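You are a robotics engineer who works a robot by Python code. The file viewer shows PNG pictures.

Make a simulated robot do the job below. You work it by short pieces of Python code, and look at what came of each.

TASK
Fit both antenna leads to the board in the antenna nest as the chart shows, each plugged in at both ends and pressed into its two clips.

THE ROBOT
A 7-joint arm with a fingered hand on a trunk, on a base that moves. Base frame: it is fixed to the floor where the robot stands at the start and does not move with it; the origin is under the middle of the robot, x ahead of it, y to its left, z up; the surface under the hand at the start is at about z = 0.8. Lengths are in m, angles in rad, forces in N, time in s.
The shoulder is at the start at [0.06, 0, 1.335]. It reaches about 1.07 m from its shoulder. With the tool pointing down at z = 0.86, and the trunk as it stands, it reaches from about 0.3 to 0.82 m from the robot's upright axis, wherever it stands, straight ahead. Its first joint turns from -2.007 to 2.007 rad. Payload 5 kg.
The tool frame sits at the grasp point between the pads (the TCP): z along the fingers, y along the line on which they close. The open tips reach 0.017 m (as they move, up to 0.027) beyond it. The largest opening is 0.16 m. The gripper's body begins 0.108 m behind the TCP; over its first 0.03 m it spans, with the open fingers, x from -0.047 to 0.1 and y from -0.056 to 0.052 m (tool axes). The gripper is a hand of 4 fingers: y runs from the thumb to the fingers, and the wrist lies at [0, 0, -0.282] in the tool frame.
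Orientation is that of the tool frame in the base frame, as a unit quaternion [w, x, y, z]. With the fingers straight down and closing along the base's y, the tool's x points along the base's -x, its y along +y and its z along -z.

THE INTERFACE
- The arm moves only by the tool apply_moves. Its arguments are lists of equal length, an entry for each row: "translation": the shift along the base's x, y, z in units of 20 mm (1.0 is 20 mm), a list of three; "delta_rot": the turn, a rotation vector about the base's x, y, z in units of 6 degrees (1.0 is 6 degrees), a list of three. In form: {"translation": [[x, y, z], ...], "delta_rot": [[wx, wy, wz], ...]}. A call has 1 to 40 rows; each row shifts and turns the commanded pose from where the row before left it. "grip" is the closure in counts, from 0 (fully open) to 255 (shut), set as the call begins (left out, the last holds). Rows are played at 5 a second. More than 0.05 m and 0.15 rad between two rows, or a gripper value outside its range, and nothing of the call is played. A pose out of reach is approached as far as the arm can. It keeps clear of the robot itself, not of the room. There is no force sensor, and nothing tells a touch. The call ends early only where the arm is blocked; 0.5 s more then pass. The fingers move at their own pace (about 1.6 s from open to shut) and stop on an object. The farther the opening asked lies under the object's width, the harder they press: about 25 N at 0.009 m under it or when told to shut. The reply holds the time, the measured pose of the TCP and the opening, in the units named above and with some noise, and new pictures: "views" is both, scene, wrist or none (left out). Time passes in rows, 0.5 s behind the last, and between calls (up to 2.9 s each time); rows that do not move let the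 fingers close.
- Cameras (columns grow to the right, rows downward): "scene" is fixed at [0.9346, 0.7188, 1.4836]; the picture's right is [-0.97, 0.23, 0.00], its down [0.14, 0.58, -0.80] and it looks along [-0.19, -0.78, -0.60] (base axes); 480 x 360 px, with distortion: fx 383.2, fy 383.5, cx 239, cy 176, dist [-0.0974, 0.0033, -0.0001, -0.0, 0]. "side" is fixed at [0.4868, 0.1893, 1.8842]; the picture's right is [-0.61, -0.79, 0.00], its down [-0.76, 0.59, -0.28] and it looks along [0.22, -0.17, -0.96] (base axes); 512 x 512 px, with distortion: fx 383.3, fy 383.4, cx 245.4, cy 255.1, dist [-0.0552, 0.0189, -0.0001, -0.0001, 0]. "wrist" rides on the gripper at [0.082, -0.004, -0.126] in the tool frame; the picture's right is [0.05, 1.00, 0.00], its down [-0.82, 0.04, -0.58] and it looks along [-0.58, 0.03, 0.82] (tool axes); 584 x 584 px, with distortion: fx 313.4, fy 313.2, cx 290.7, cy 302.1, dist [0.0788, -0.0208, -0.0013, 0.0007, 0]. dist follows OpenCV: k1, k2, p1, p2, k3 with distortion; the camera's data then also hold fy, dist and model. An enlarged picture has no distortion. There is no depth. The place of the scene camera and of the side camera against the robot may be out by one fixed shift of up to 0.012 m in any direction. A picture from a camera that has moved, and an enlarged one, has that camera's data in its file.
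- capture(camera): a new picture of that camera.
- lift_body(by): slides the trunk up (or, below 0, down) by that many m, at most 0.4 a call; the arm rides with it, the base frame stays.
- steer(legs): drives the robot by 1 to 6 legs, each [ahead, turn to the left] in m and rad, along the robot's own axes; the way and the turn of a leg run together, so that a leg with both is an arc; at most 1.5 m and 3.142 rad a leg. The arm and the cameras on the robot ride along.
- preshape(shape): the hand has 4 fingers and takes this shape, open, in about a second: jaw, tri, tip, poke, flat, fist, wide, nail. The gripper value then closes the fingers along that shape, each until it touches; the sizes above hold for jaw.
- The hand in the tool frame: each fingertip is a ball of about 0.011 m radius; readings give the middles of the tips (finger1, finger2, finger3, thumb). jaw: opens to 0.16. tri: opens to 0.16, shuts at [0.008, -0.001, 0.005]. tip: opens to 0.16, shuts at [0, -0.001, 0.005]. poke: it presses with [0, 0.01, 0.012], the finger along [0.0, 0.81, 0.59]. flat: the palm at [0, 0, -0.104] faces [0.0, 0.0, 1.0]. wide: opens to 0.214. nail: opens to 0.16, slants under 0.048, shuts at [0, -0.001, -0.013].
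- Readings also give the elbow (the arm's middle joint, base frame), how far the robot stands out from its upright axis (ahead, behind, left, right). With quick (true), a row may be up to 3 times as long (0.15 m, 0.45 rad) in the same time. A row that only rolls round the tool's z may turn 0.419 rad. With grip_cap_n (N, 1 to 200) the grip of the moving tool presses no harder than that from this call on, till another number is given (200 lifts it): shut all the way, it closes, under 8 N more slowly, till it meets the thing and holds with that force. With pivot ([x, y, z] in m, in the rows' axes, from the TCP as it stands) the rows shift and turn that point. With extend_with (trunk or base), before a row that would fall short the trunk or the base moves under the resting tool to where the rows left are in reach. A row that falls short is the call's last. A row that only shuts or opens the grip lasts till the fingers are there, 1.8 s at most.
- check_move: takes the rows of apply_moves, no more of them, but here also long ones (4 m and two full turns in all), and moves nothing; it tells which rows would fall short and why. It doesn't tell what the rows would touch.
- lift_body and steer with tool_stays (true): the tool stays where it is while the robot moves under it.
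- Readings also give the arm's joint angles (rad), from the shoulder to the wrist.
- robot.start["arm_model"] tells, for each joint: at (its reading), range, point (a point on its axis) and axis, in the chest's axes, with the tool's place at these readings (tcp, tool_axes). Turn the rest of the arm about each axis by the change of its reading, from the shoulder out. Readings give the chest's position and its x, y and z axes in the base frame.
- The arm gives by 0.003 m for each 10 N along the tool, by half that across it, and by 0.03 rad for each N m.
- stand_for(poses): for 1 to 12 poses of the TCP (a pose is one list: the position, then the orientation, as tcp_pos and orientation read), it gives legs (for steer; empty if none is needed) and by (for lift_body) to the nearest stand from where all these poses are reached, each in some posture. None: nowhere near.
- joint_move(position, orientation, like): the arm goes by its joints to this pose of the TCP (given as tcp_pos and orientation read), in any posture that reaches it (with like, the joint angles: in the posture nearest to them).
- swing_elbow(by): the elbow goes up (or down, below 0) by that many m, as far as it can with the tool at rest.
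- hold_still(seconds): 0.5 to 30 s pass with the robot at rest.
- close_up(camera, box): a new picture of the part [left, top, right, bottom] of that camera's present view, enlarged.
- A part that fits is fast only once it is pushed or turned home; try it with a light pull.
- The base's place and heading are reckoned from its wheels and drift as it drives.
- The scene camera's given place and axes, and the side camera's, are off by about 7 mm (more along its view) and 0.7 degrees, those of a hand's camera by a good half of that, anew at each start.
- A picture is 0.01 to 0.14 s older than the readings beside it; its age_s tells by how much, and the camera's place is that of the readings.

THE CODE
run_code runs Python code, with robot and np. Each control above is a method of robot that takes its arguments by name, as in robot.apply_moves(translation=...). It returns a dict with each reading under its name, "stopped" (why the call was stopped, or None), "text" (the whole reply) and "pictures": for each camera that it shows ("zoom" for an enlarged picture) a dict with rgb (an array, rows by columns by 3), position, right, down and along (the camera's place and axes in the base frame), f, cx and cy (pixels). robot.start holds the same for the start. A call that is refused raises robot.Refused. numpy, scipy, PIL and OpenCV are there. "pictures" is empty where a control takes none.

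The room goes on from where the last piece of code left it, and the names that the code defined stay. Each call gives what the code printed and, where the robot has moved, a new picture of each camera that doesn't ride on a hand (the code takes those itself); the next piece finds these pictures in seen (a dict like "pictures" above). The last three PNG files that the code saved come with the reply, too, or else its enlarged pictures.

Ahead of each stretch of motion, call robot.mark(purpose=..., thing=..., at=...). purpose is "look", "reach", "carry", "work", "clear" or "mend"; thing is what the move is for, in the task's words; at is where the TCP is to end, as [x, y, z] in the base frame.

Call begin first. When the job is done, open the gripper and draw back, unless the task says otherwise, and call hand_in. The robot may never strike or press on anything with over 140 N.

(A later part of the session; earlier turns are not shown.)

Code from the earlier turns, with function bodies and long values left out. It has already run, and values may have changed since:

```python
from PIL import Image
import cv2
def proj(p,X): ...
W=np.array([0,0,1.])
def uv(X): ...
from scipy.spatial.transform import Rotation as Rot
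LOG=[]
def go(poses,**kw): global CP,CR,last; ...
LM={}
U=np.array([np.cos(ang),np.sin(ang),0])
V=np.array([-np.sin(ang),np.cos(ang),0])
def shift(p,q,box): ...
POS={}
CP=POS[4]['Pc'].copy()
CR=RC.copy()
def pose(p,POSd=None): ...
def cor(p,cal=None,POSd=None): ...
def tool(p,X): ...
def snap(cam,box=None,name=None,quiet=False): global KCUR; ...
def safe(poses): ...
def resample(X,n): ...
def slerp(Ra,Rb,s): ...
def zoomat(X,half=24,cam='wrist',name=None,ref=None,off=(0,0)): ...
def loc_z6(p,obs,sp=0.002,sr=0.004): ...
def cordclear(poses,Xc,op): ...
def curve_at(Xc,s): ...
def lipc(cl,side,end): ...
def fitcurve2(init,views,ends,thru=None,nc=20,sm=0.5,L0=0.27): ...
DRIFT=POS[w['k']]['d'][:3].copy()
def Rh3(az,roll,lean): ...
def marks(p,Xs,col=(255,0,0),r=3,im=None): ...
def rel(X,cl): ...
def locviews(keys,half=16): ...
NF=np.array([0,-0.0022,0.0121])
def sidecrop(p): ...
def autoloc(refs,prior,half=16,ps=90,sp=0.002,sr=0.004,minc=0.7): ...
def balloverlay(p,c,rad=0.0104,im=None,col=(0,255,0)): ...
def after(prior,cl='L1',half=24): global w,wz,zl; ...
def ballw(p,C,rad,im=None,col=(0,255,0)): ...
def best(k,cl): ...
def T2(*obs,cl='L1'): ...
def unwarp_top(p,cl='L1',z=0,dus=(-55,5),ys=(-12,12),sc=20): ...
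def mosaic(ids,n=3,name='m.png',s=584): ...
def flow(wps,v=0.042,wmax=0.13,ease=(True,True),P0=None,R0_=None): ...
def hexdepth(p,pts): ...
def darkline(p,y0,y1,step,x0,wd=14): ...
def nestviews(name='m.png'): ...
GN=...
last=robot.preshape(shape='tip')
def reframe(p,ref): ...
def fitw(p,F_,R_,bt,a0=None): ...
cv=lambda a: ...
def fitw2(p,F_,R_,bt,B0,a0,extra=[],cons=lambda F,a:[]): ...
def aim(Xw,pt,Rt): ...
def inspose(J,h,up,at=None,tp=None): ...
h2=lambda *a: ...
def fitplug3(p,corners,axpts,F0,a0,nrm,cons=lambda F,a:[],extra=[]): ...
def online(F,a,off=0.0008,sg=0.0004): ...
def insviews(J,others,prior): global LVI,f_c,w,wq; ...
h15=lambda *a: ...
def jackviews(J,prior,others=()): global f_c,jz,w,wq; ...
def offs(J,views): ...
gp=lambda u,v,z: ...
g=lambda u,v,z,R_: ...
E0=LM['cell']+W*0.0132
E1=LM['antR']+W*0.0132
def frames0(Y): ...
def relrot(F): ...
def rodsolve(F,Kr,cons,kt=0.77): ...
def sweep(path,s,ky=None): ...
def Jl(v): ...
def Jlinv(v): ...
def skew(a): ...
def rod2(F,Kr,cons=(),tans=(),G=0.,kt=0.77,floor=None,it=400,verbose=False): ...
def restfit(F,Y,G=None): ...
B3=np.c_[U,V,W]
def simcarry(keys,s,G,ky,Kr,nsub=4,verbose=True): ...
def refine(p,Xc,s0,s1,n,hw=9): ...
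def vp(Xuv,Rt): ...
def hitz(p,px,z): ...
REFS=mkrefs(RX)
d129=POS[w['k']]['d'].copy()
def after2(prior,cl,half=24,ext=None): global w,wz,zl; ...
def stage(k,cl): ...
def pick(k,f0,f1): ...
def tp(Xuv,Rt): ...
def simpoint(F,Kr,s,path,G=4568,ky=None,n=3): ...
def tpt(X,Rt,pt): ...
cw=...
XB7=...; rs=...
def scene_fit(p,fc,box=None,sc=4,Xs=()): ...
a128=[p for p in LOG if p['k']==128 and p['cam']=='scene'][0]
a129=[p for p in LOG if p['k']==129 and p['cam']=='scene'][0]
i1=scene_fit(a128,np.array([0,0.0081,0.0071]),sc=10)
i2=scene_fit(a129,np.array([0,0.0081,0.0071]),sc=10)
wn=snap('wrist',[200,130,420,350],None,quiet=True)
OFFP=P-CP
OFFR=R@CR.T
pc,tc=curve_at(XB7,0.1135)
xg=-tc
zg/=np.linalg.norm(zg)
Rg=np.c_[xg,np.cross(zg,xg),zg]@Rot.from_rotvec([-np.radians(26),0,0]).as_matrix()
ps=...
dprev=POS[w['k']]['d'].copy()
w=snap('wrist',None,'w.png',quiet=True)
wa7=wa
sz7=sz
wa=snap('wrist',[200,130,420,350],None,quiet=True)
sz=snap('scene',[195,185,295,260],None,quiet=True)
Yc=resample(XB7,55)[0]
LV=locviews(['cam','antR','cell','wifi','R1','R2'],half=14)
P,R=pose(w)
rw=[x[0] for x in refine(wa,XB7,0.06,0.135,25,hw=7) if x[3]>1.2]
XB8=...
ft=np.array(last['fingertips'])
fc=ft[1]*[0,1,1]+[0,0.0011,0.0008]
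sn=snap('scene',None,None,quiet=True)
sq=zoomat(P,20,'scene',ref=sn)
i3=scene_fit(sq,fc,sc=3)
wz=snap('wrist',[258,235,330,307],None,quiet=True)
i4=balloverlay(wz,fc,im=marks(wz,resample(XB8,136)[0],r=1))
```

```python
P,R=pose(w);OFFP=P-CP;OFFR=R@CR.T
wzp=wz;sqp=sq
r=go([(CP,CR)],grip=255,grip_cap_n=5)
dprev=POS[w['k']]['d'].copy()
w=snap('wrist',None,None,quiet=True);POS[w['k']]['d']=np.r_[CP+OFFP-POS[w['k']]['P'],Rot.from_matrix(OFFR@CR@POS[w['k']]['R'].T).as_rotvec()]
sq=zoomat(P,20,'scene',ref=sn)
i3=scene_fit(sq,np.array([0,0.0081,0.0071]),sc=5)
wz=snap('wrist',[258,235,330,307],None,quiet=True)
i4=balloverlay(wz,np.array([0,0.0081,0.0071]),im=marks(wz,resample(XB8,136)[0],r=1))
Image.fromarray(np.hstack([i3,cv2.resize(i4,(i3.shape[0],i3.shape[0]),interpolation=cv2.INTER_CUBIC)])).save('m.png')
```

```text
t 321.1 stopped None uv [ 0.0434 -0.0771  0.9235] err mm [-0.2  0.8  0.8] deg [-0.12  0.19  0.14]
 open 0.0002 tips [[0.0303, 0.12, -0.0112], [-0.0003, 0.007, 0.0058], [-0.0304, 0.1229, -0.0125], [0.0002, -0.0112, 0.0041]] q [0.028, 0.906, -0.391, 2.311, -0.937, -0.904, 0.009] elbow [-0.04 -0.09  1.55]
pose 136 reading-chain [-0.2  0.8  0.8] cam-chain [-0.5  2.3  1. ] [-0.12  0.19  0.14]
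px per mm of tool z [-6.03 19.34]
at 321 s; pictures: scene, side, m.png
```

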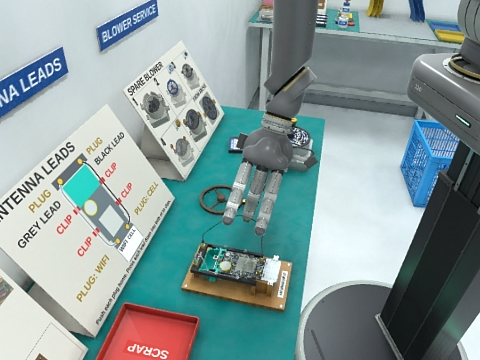

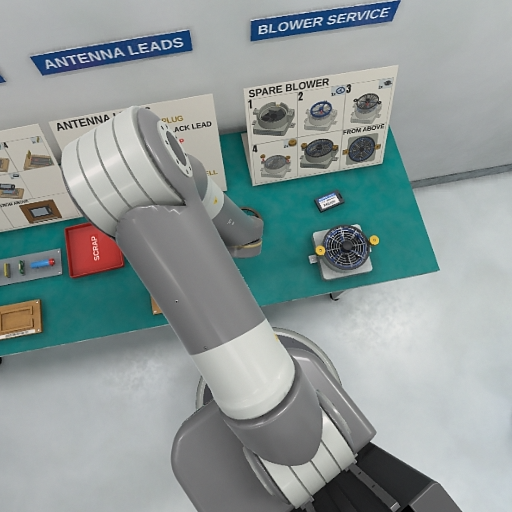

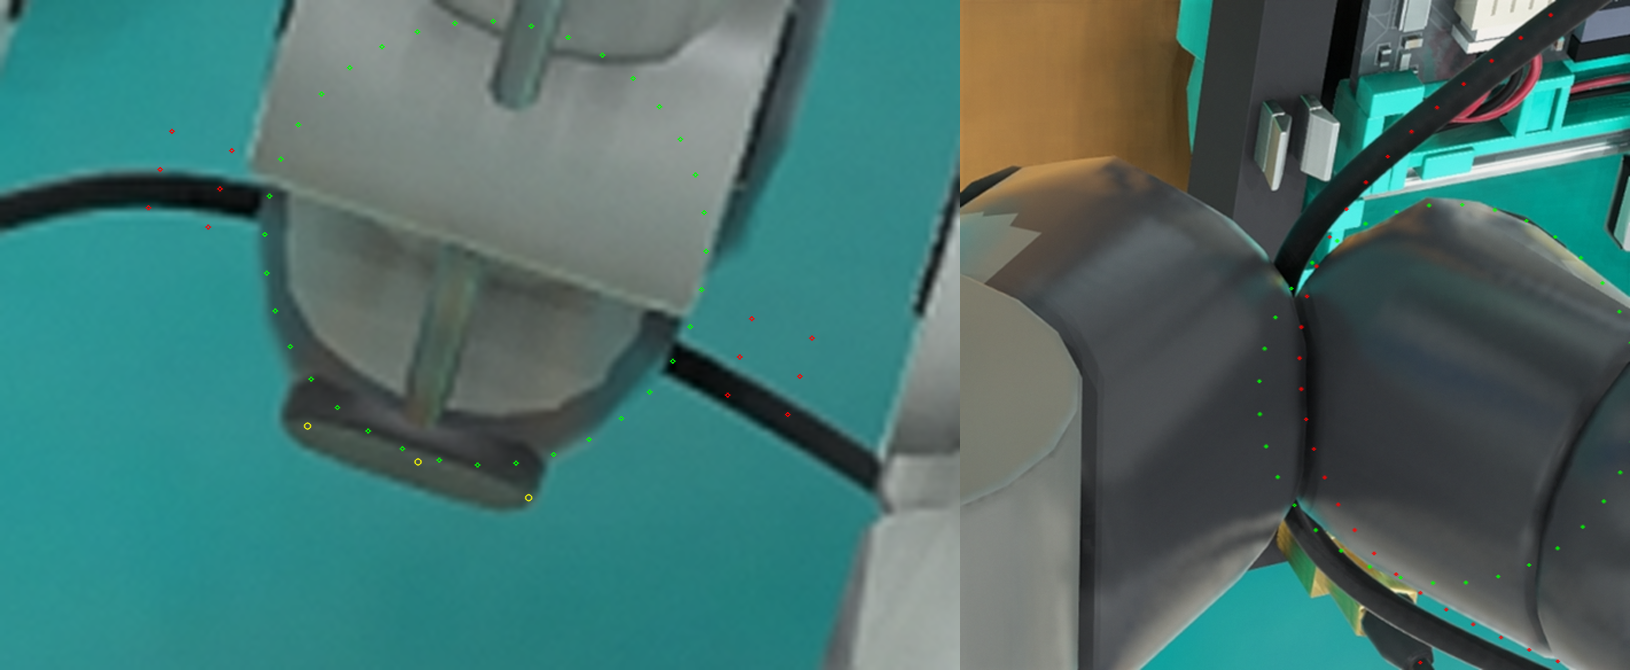

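```python
wz1=wz
wz=snap('wrist',[258,235,330,307],None,quiet=True);sq=zoomat(P,20,'scene',ref=sn)
z127=[p for p in LOG if p['k']==127 and p['cam']=='wrist'][-1]
i3=scene_fit(sq,np.array([0,0.0081,0.0071]),sc=5)
Image.fromarray(np.hstack([z127['rgb'],wz1['rgb'],wz['rgb']])).save('m.png');Image.fromarray(i3).save('s.png')
print(wz.get('age_s'))
```

```text
px per mm of tool z [-6.03 19.34]
0.092
at 321 s; pictures: m.png, s.png
```

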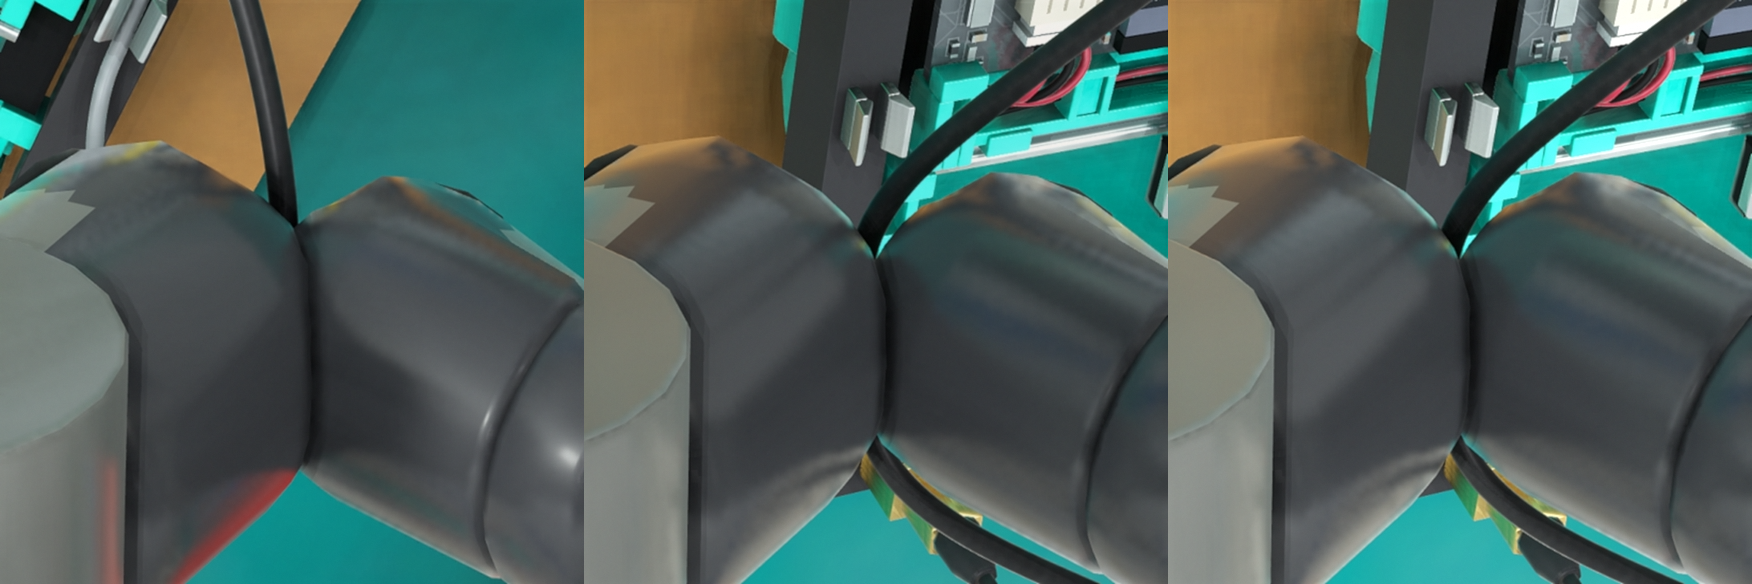

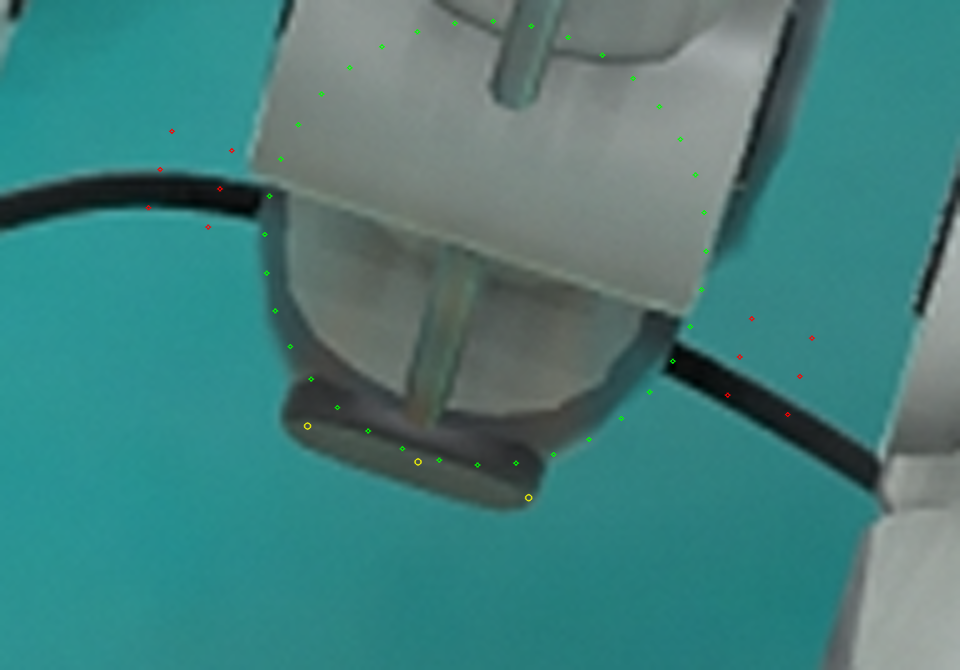

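```python
def rebox(p,ref):
    """resample picture p to the view of ref (same camera mount)"""
    s=p['f']/ref['f'];M=np.array([[s,0,p['cx']-s*ref['cx']],[0,s,p['cy']-s*ref['cy']]])
    return cv2.warpAffine(p['rgb'],M,(584,584),flags=cv2.INTER_CUBIC|cv2.WARP_INVERSE_MAP)
ims=[]
for k in (65,66,84,85,130):
    ims.append(rebox(pick(k,1600,2100),wz))
ims.append(wz['rgb'].copy())
for im in ims:
    im[::8,160]=(255,0,0);im[::8,390]=(255,0,0);im[225,::8]=(255,0,0)
Image.fromarray(np.vstack([np.hstack(ims[:3]),np.hstack(ims[3:])])).save('m.png')
```

```text
at 321 s; pictures: m.png
```

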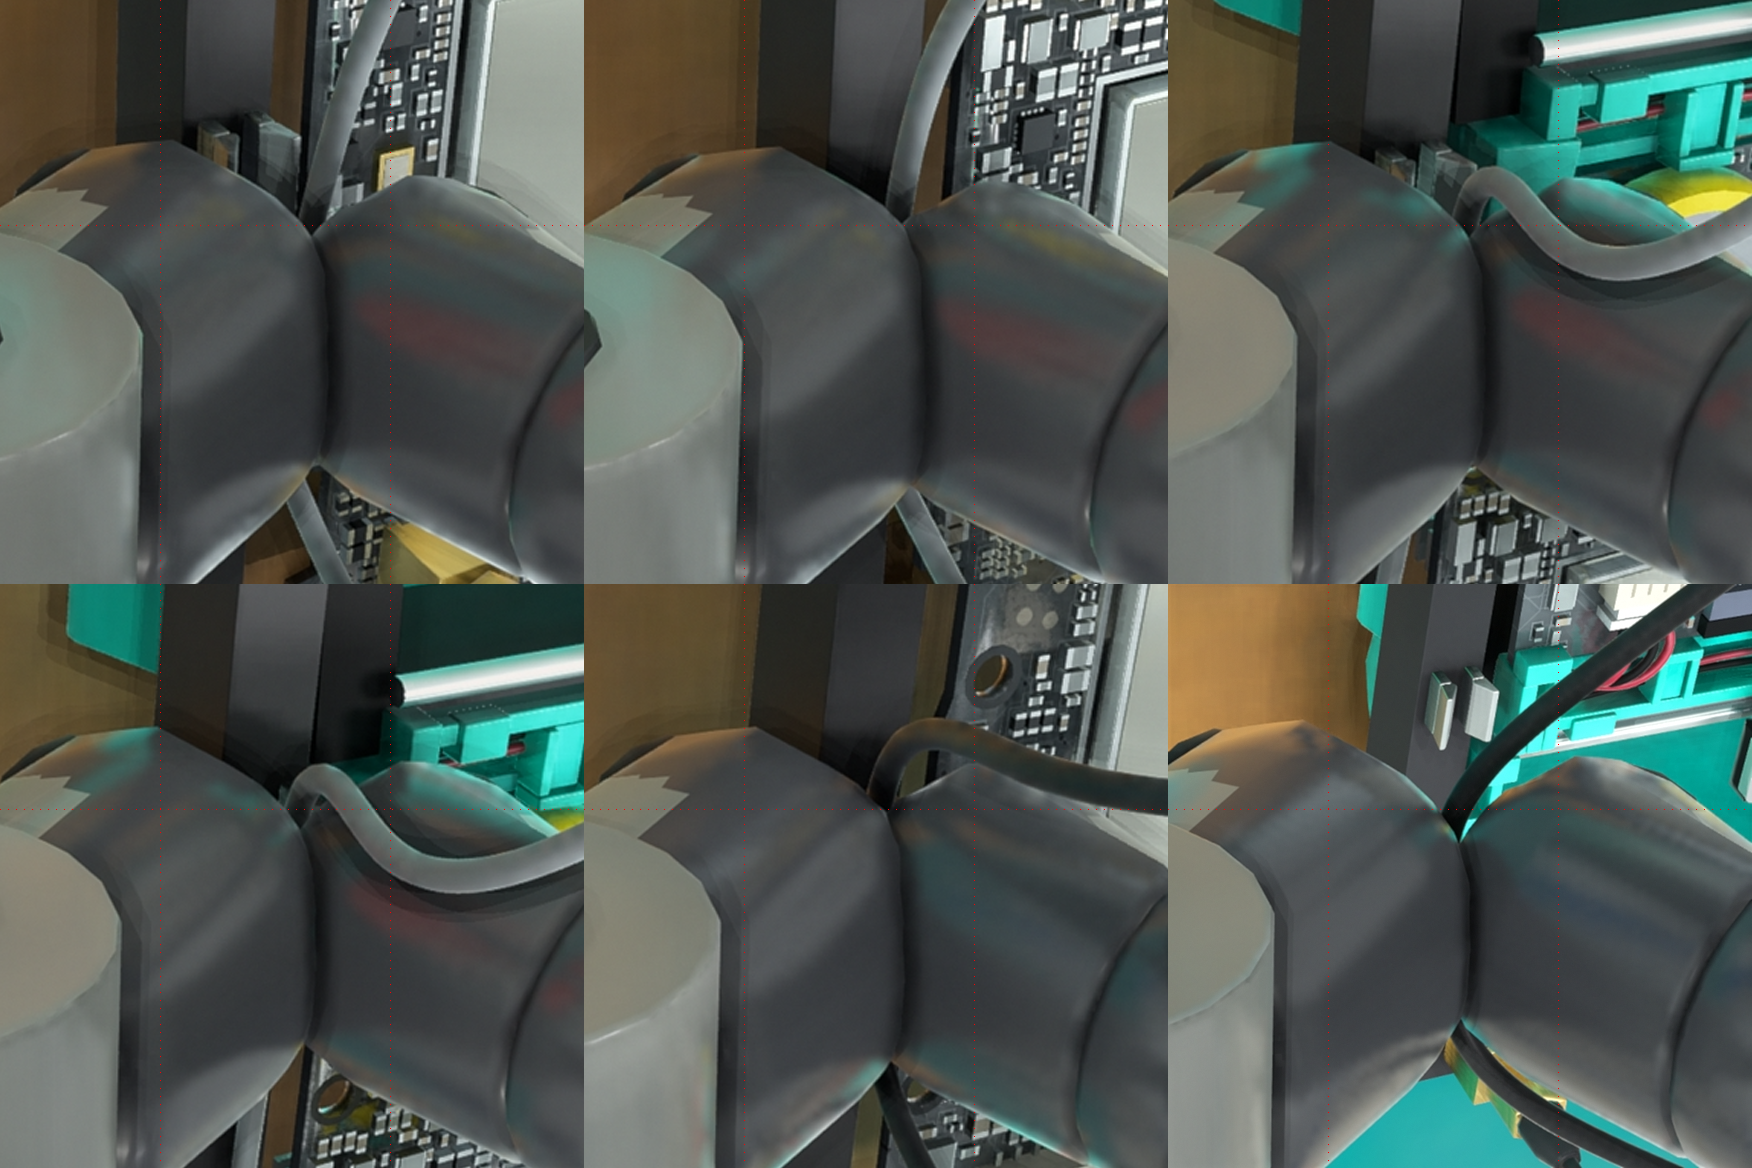

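```python
P,R=pose(w)
P1=CP+R@np.array([0,0.0006,-0.0013])
r=go([(CP,CR),(P1,CR)],grip=246,grip_cap_n=5)
r=go([(P1,CR)]*4,grip=255,grip_cap_n=6)
w=snap('wrist',None,None,quiet=True);POS[w['k']]['d']=np.r_[CP+OFFP-POS[w['k']]['P'],Rot.from_matrix(OFFR@CR@POS[w['k']]['R'].T).as_rotvec()]
sq=zoomat(P,20,'scene',ref=sn)
i3=scene_fit(sq,np.array([0,0.0081,0.0071]),sc=5)
wz=snap('wrist',[258,235,330,307],None,quiet=True)
i4=balloverlay(wz,np.array([0,0.0081,0.0071]),im=marks(wz,resample(XB8,136)[0],r=1))
i4[::8,160]=(255,0,0);i4[::8,390]=(255,0,0)
Image.fromarray(np.hstack([i3,cv2.resize(i4,(i3.shape[0],i3.shape[0]),interpolation=cv2.INTER_CUBIC)])).save('m.png')
```

```text
t 322.4 stopped None uv [ 0.0434 -0.0764  0.9253] err mm [0.5 1.3 1.2] deg [-0.12  0.19  0.14]
 open 0.0056 tips [[0.0303, 0.1251, -0.0147], [-0.0004, 0.0131, 0.0056], [-0.0307, 0.1183, -0.0099], [-0.0004, -0.0151, 0.0044]] q [0.028, 0.901, -0.393, 2.313, -0.942, -0.902, 0.012] elbow [-0.04 -0.09  1.55]
t 323.9 stopped None uv [ 0.0434 -0.0764  0.9252] err mm [0.5 1.3 1.1] deg [-0.12  0.19  0.14]
 open 0.0003 tips [[0.0303, 0.1044, -0.0005], [0.0, 0.0075, 0.0063], [-0.0295, 0.1039, 0.0008], [0.0001, -0.0097, 0.0046]] q [0.028, 0.901, -0.393, 2.313, -0.942, -0.902, 0.012] elbow [-0.05 -0.09  1.55]
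pose 137 reading-chain [0.5 1.3 1.1] cam-chain [-0.4  0.8  0.4] [-0.12  0.19  0.14]
px per mm of tool z [-6.03 19.37]
at 324 s; pictures: scene, side, m.png
```

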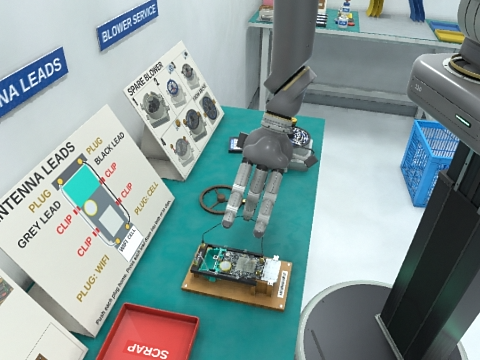

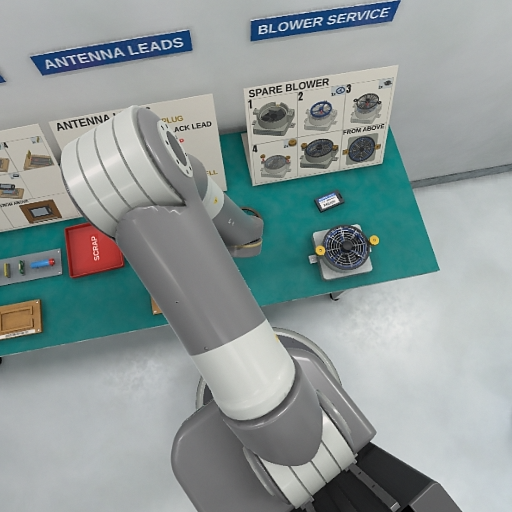

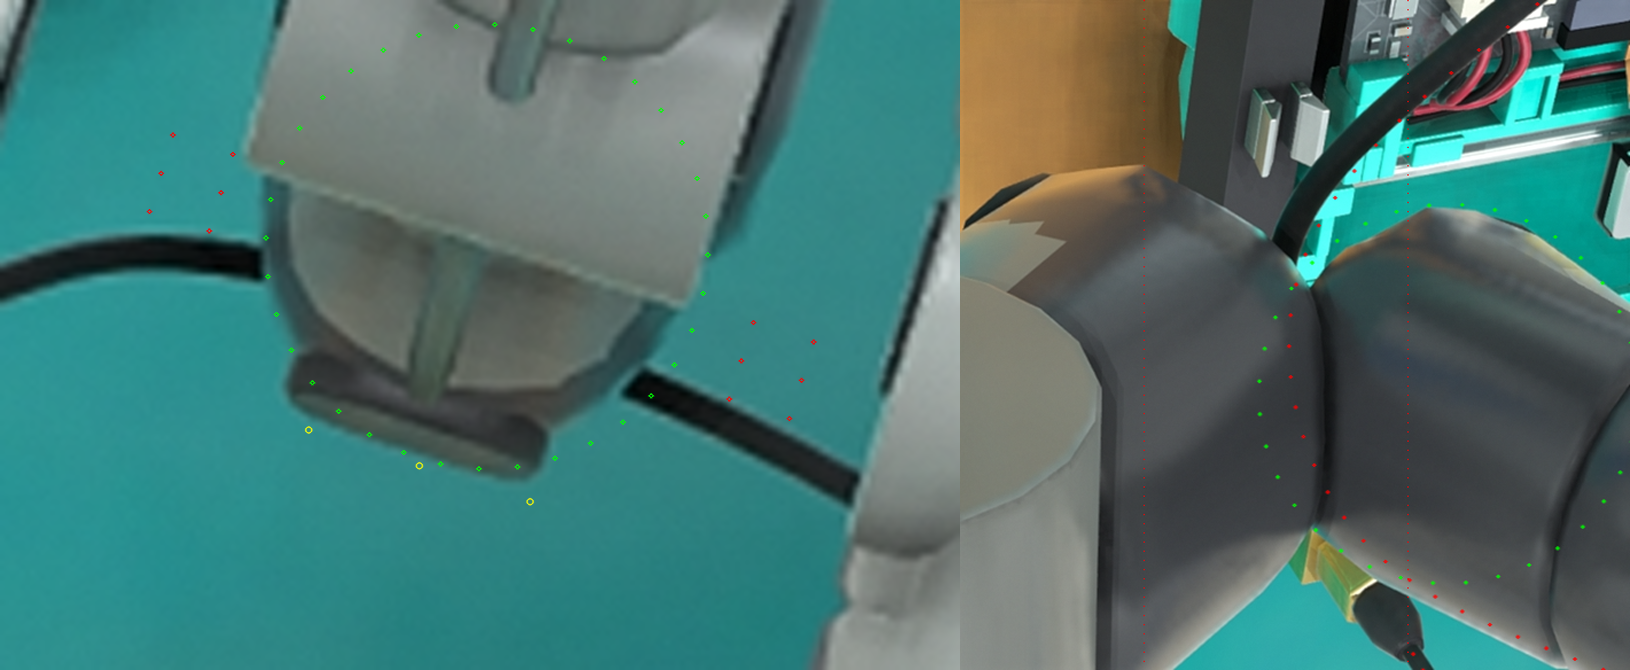

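```python
wa=snap('wrist',[200,130,420,350],None,quiet=True);sz=snap('scene',[195,185,295,260],None,quiet=True)
Yc=resample(XB8,55)[0]
Image.fromarray(np.hstack([cv2.resize(marks(wa,Yc,r=1),None,fx=1.5,fy=1.5,interpolation=cv2.INTER_CUBIC),np.vstack([cv2.resize(marks(sz,Yc,r=1),None,fx=2,fy=2,interpolation=cv2.INTER_CUBIC),np.zeros((160,960,3),np.uint8)])])).save('wa.png')
Y8=np.array([uv(y) for y in resample(XB8,28)[0]]);F8=frames0(Y8);SEG=np.linalg.norm(np.diff(Y8,axis=0),axis=1);Y0=Y8.copy()
for s in (0.095,0.105,0.115,0.125):
    i=int(s/0.01);Xs=(Y8[i]+Y8[i+1])/2;Xe=np.array([0.039,-0.0355,0.850])
    for G in (1000,3000):
        print('s',s,'G',G);simpoint(F8,restfit(F8,Y8,G)[0],s,[Xs,Xs*0.5+Xe*0.5+[0,-0.003,-0.002],Xe],G=G,ky=0.35,n=6)
```

```text
s 0.095 G 1000
   [ 34. -53. 880.] F [ 127. -406.  156.] lean(+inboard) -69 tan [ 0.71  0.17 -0.68]
   [ 39. -36. 850.] F [  41. -287.  441.] lean(+inboard) -33 tan [ 0.32  0.52 -0.79]
s 0.095 G 3000
   [ 34. -53. 880.] F [ 189. -324.  -15.] lean(+inboard) -93 tan [ 0.52  0.05 -0.85]
   [ 39. -36. 850.] F [ 246. -294.  223.] lean(+inboard) -53 tan [ 0.21  0.39 -0.9 ]
s 0.105 G 1000
   [ 38. -56. 879.] F [ 156. -357.  116.] lean(+inboard) -72 tan [ 0.89  0.21 -0.4 ]
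   [ 39. -36. 850.] F [ 128. -293.  237.] lean(+inboard) -51 tan [ 0.56  0.6  -0.57]
s 0.105 G 3000
   [ 38. -56. 879.] F [ 167. -289.   -7.] lean(+inboard) -91 tan [ 0.79  0.23 -0.57]
   [ 39. -36. 850.] F [ 280. -302.   41.] lean(+inboard) -82 tan [ 0.45  0.54 -0.71]
s 0.115 G 1000
   [ 43. -56. 879.] F [ 212. -321.   77.] lean(+inboard) -77 tan [0.92 0.38 0.05]
   [ 39. -36. 850.] F [ 223. -290.  130.] lean(+inboard) -66 tan [ 0.75  0.65 -0.1 ]
s 0.115 G 3000
   [ 43. -56. 879.] F [ 194. -274.   -5.] lean(+inboard) -91 tan [ 0.87  0.49 -0.09]
   [ 39. -36. 850.] F [ 328. -302.  -48.] lean(+inboard) -99 tan [ 0.66  0.7  -0.26]
s 0.125 G 1000
   [ 47. -55. 881.] F [ 260. -280.   61.] lean(+inboard) -78 tan [0.7  0.61 0.38]
   [ 39. -36. 850.] F [ 326. -272.  119.] lean(+inboard) -66 tan [0.69 0.65 0.31]
s 0.125 G 3000
   [ 47. -55. 881.] F [ 222. -239.   -8.] lean(+inboard) -92 tan [0.64 0.73 0.24]
   [ 39. -36. 850.] F [ 395. -283.  -47.] lean(+inboard) -99 tan [0.62 0.77 0.17]
at 324 s; pictures: wa.png
```

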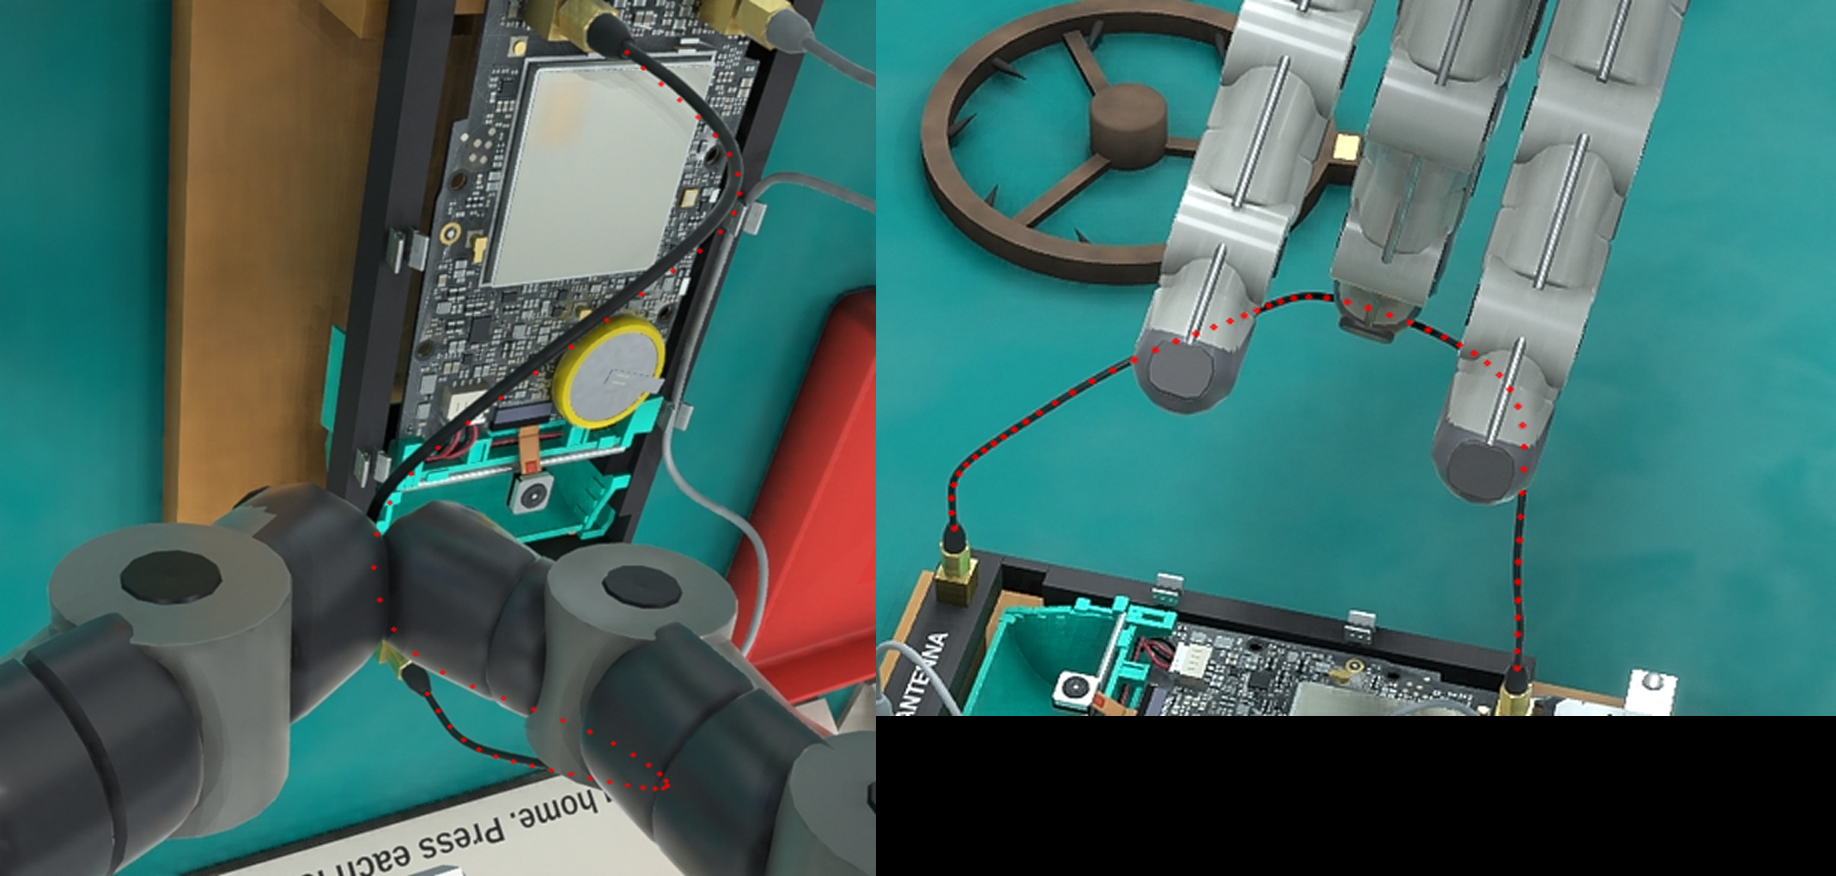

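```python
sqa=snap('scene',[232,200,272,230],None,quiet=True);wza=wz;wa137=wa
P,R=pose(w)
P1=CP+R@np.array([0,-0.0010,0.0027])
r=go([(P1,CR)])
w=snap('wrist',None,None,quiet=True);POS[w['k']]['d']=np.r_[CP+OFFP-POS[w['k']]['P'],Rot.from_matrix(OFFR@CR@POS[w['k']]['R'].T).as_rotvec()]
sqb=snap('scene',[232,200,272,230],None,quiet=True)
wz=snap('wrist',[258,235,330,307],None,quiet=True)
def colprof(p,xs,y0,y1):
    g=p['rgb'].astype(float)[:,:,1];out=[]
    for x in xs:
        c=g[y0:y1,x-1:x+2].mean(1);bg=np.median(c);m=np.clip(bg*0.6-c,0,None);out.append(round(y0+(m*np.arange(len(c))).sum()/max(m.sum(),1e-9),1))
    return out
Image.fromarray(np.vstack([np.hstack([cv2.resize(x['rgb'],None,fx=1.8,fy=1.8,interpolation=cv2.INTER_CUBIC) for x in (sqa,sqb)])])).save('s.png')
Image.fromarray(np.hstack([wza['rgb'],wz['rgb']])).save('m.png');print(sqa['f']/0.78/1000,'px/mm')
```

```text
t 324.6 stopped None uv [ 0.0427 -0.0772  0.9226] err mm [-1.1  0.9  1.3] deg [-0.12  0.19  0.14]
 open 0.0003 tips [[0.0294, 0.0972, 0.0032], [0.0, 0.0075, 0.0063], [-0.0297, 0.1018, 0.0019], [0.0001, -0.0097, 0.0046]] q [0.03, 0.909, -0.389, 2.309, -0.935, -0.904, 0.007] elbow [-0.04 -0.09  1.55]
pose 138 reading-chain [-1.1  0.9  1.3] cam-chain [-1.   2.5  1.1] [-0.12  0.19  0.14]
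5.8453846153846145 px/mm
at 325 s; pictures: scene, side, s.png, m.png
```

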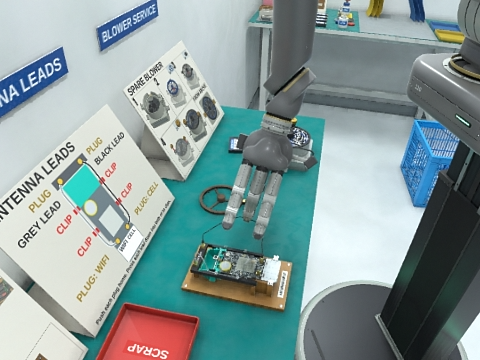

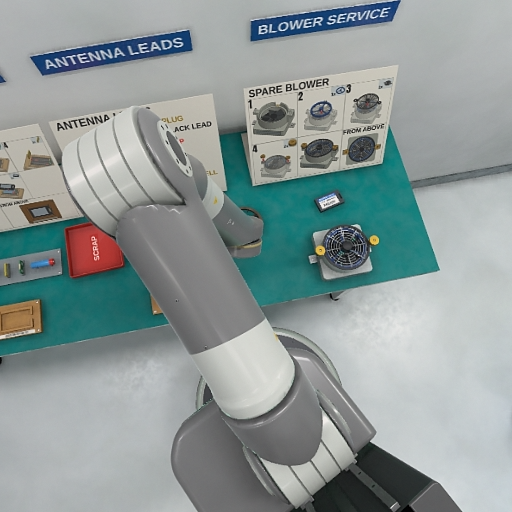

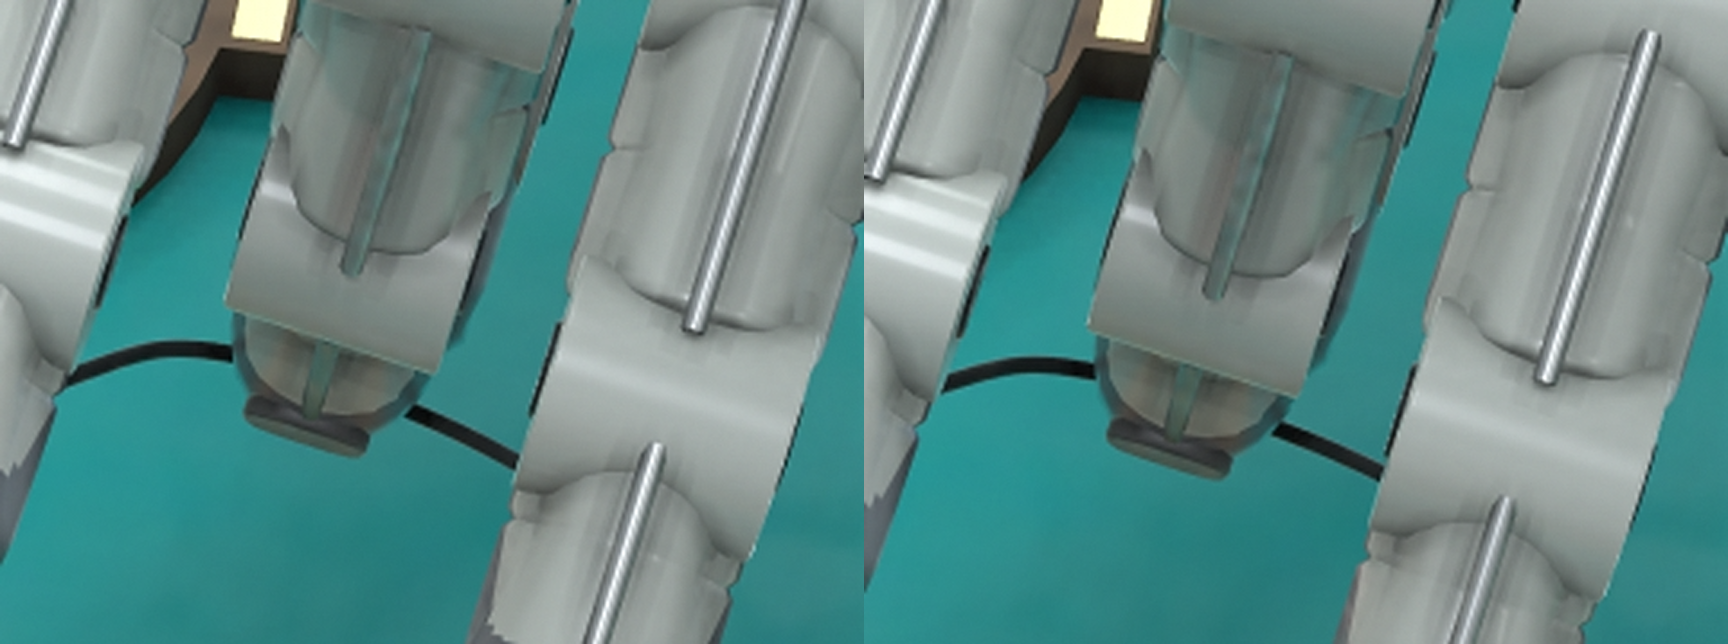

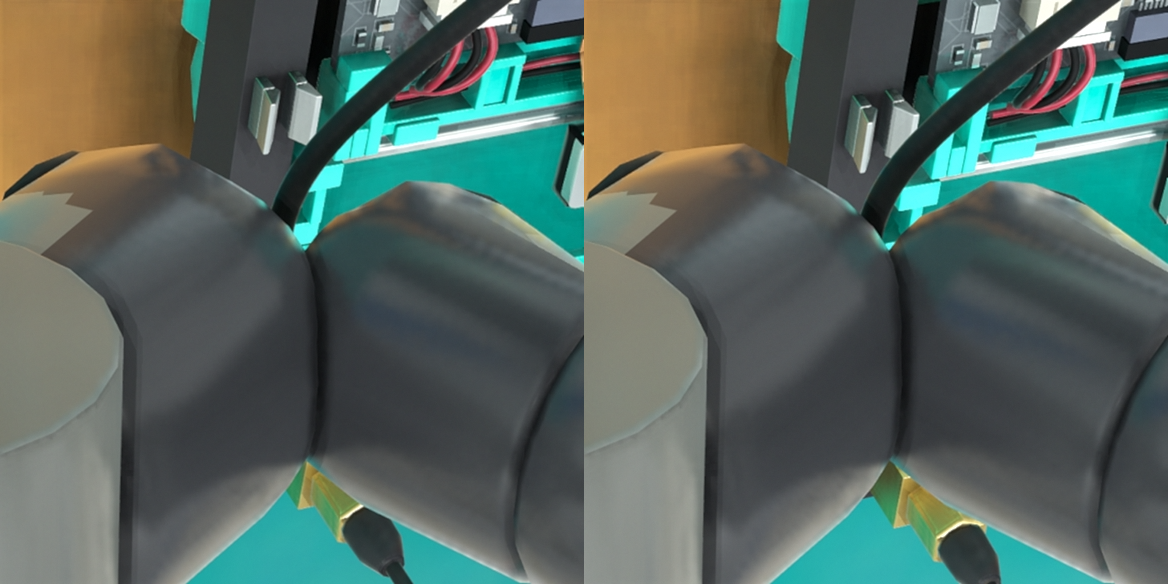

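```python
r=go([(CP,CR)],grip=246,grip_cap_n=5)
r=go([(CP,CR)]*4,grip=255,grip_cap_n=6)
wzb=wz
w=snap('wrist',None,None,quiet=True);POS[w['k']]['d']=np.r_[CP+OFFP-POS[w['k']]['P'],Rot.from_matrix(OFFR@CR@POS[w['k']]['R'].T).as_rotvec()]
sqc=snap('scene',[232,200,272,230],None,quiet=True)
wz=snap('wrist',[258,235,330,307],None,quiet=True)
Image.fromarray(np.vstack([np.hstack([cv2.resize(x['rgb'],None,fx=1.8,fy=1.8,interpolation=cv2.INTER_CUBIC) for x in (sqb,sqc)])])).save('s.png')
Image.fromarray(np.hstack([wzb['rgb'],wz['rgb']])).save('m.png')
```

```text
t 325.5 stopped None uv [ 0.0427 -0.0771  0.9228] err mm [-1.1  1.   1.5] deg [-0.12  0.19  0.14]
 open 0.0056 tips [[0.0296, 0.1246, -0.0142], [0.0008, 0.0135, 0.0065], [-0.0295, 0.1248, -0.015], [0.0001, -0.0145, 0.004]] q [0.03, 0.908, -0.389, 2.309, -0.935, -0.904, 0.007] elbow [-0.04 -0.09  1.55]
t 327.0 stopped None uv [ 0.0427 -0.0772  0.9227] err mm [-1.1  0.9  1.4] deg [-0.12  0.19  0.14]
 open 0.0 tips [[0.0299, 0.1047, -0.0017], [-0.0004, 0.0068, 0.0051], [-0.0307, 0.1038, -0.0002], [-0.0003, -0.0102, 0.0024]] q [0.03, 0.908, -0.389, 2.309, -0.935, -0.904, 0.007] elbow [-0.04 -0.09  1.55]
pose 139 reading-chain [-1.1  0.9  1.4] cam-chain [-1.   2.5  1.3] [-0.12  0.19  0.14]
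at 327 s; pictures: scene, side, s.png, m.png
```

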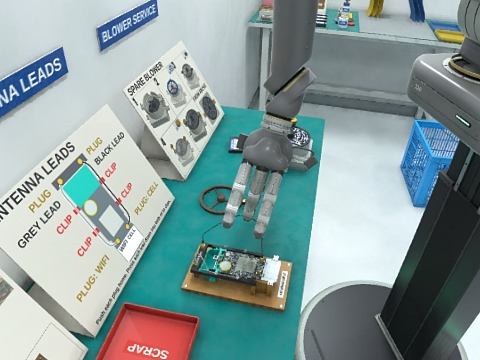

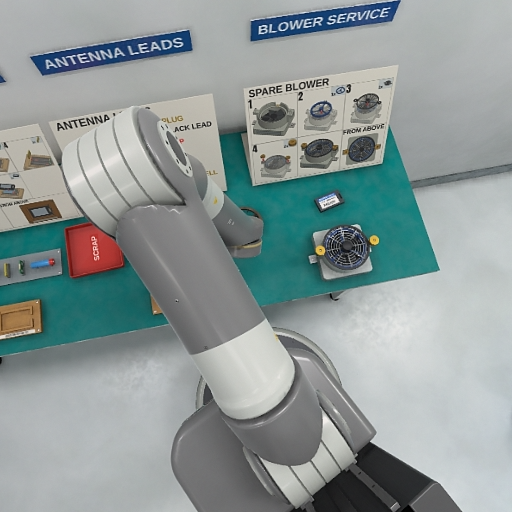

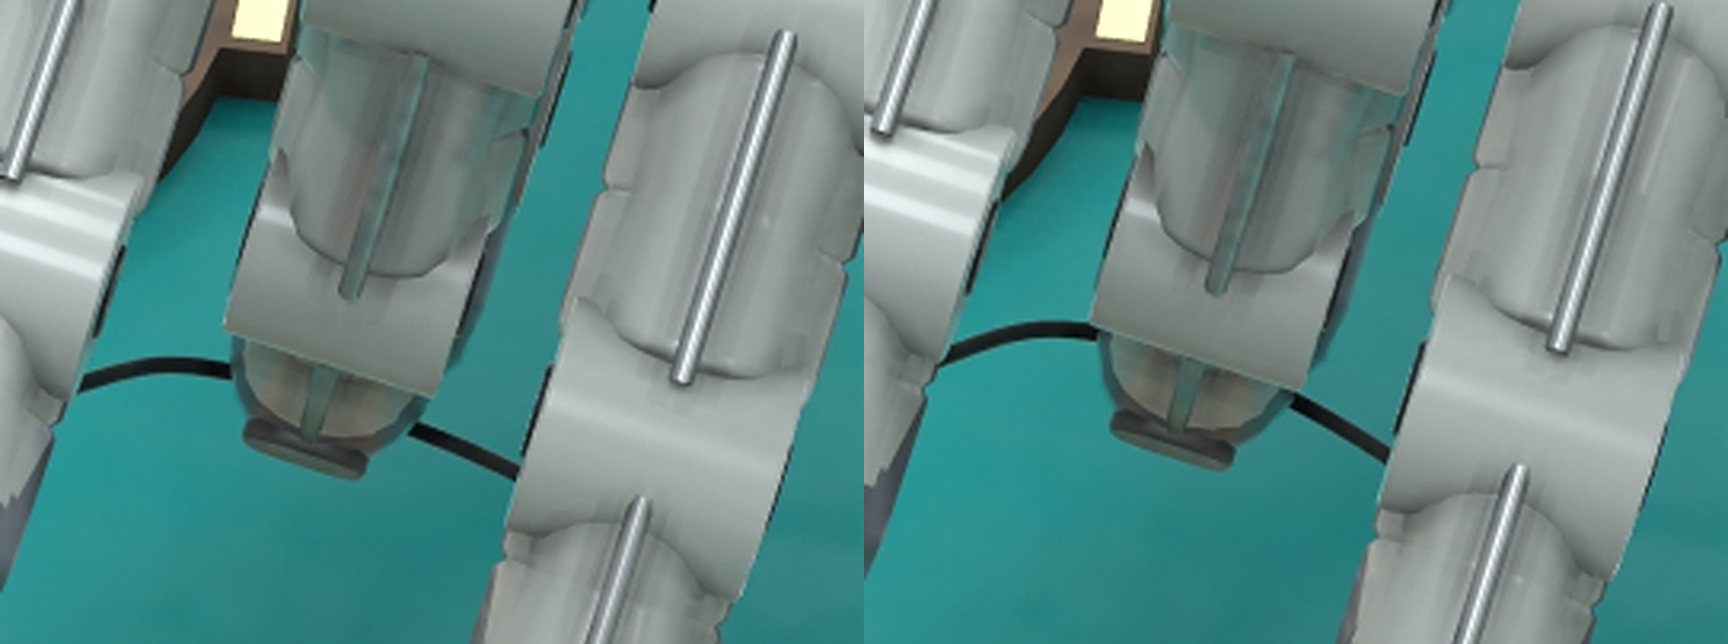

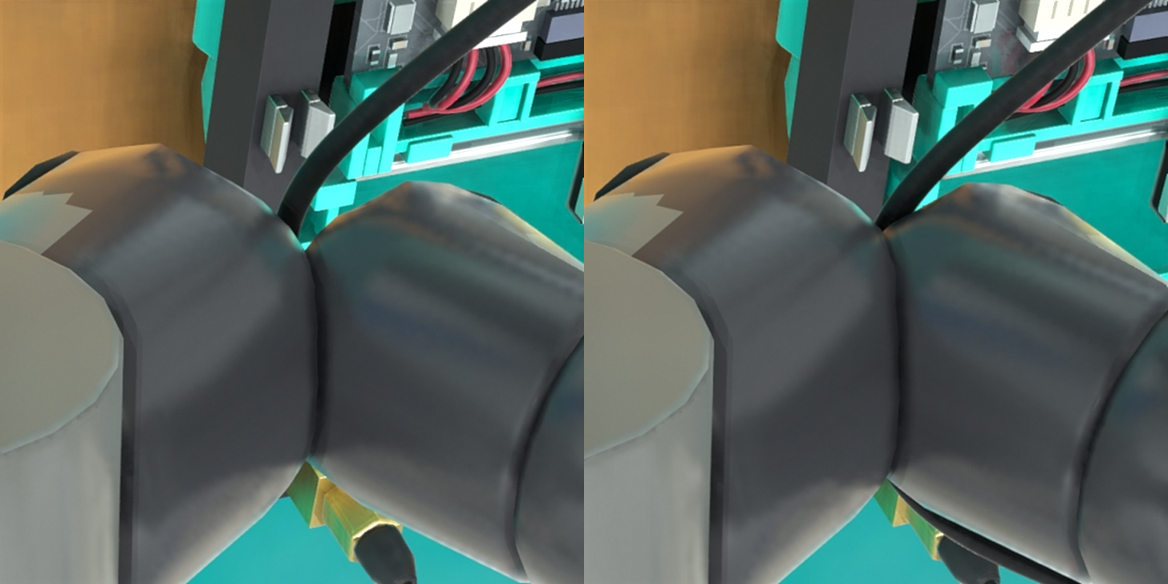

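```python
VP=np.array([0,-0.0008,0.0127])
P,R=pose(w);print(uv(P+R@VP))
OFFP=np.array([-0.0013,0.0007,0.0014])
Rf=Rh3(184,33,0)
KB=[vp((0.043,-0.063,0.893),slerp(R,Rf,0.45))+(0.009,),vp((0.040,-0.047,0.872),slerp(R,Rf,0.9))+(0.010,),vp((0.038,-0.0362,0.8595),Rf)+(0.006,)]
ps=flow(KB,wmax=0.06);cordclear(ps,GN,0.0);safe(ps)
robot.mark(purpose='carry',thing='black lead back to its near right clip',at=[float(x) for x in KB[-1][0]-DRIFT])
r=go(ps)
w=snap('wrist',None,None,quiet=True)
autoloc(REFS,np.r_[CP+OFFP-POS[w['k']]['P'],d129[3:]])
P,R=pose(w);print('off',((uv(P)-uv(CP))*1e3).round(1),'cord',rel(P+R@VP,'R2'))
wz=snap('wrist',[258,235,330,307],None,quiet=True);wa=snap('wrist',[180,150,420,390],None,quiet=True)
Image.fromarray(np.hstack([cv2.resize(marks(wz,[P+R@(VP+[x,0,0]) for x in (0.0,0.005,0.01,0.015,-0.01,-0.015)]),None,fx=1.5,fy=1.5,interpolation=cv2.INTER_CUBIC),cv2.resize(wa['rgb'],None,fx=1.5,fy=1.5,interpolation=cv2.INTER_CUBIC)])).save('w2.png')
sq=zoomat(P,20,'scene',ref=sn);Image.fromarray(scene_fit(sq,np.array([0,0.0081,0.0067]),sc=5)).save('s.png')
```

```text
[ 0.0452 -0.0718  0.9099]
flow 10 max step 0.01 0.042
cord clearance {'f1': (0.0126, 9)}
rows 10 net turn 13.7
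t 329.5 stopped None uv [ 0.0393 -0.0416  0.87  ] err mm [-0.1  1.1  0.9] deg [-0.1  -0.08  0.03]
 open 0.0 tips [[0.0298, 0.094, 0.0036], [-0.0004, 0.0068, 0.0051], [-0.0303, 0.095, 0.0055], [-0.0003, -0.0102, 0.0024]] q [0.11, 1.087, -0.311, 2.072, -1.213, -0.99, 0.309] elbow [-0.   -0.1   1.48]
pose 140 reading-chain [-0.1  1.1  0.9] cam-chain [-1.6  1.1  1.6] [-0.1  -0.08  0.03]
match [0.68, 0.99, 0.97, 0.99, 0.99, 0.62]
loc [ 0.12 -0.65  1.02  0.18 -0.59  2.05] [-0.   0.  -0.   0.3 -0.  -0.4  0.1  0. ]
off [-0.1 -0.3  1.5] cord [ 0.4 -1.  13.7]
px per mm of tool z [-2.24 20.6 ]
at 330 s; pictures: scene, side, w2.png, s.png
```

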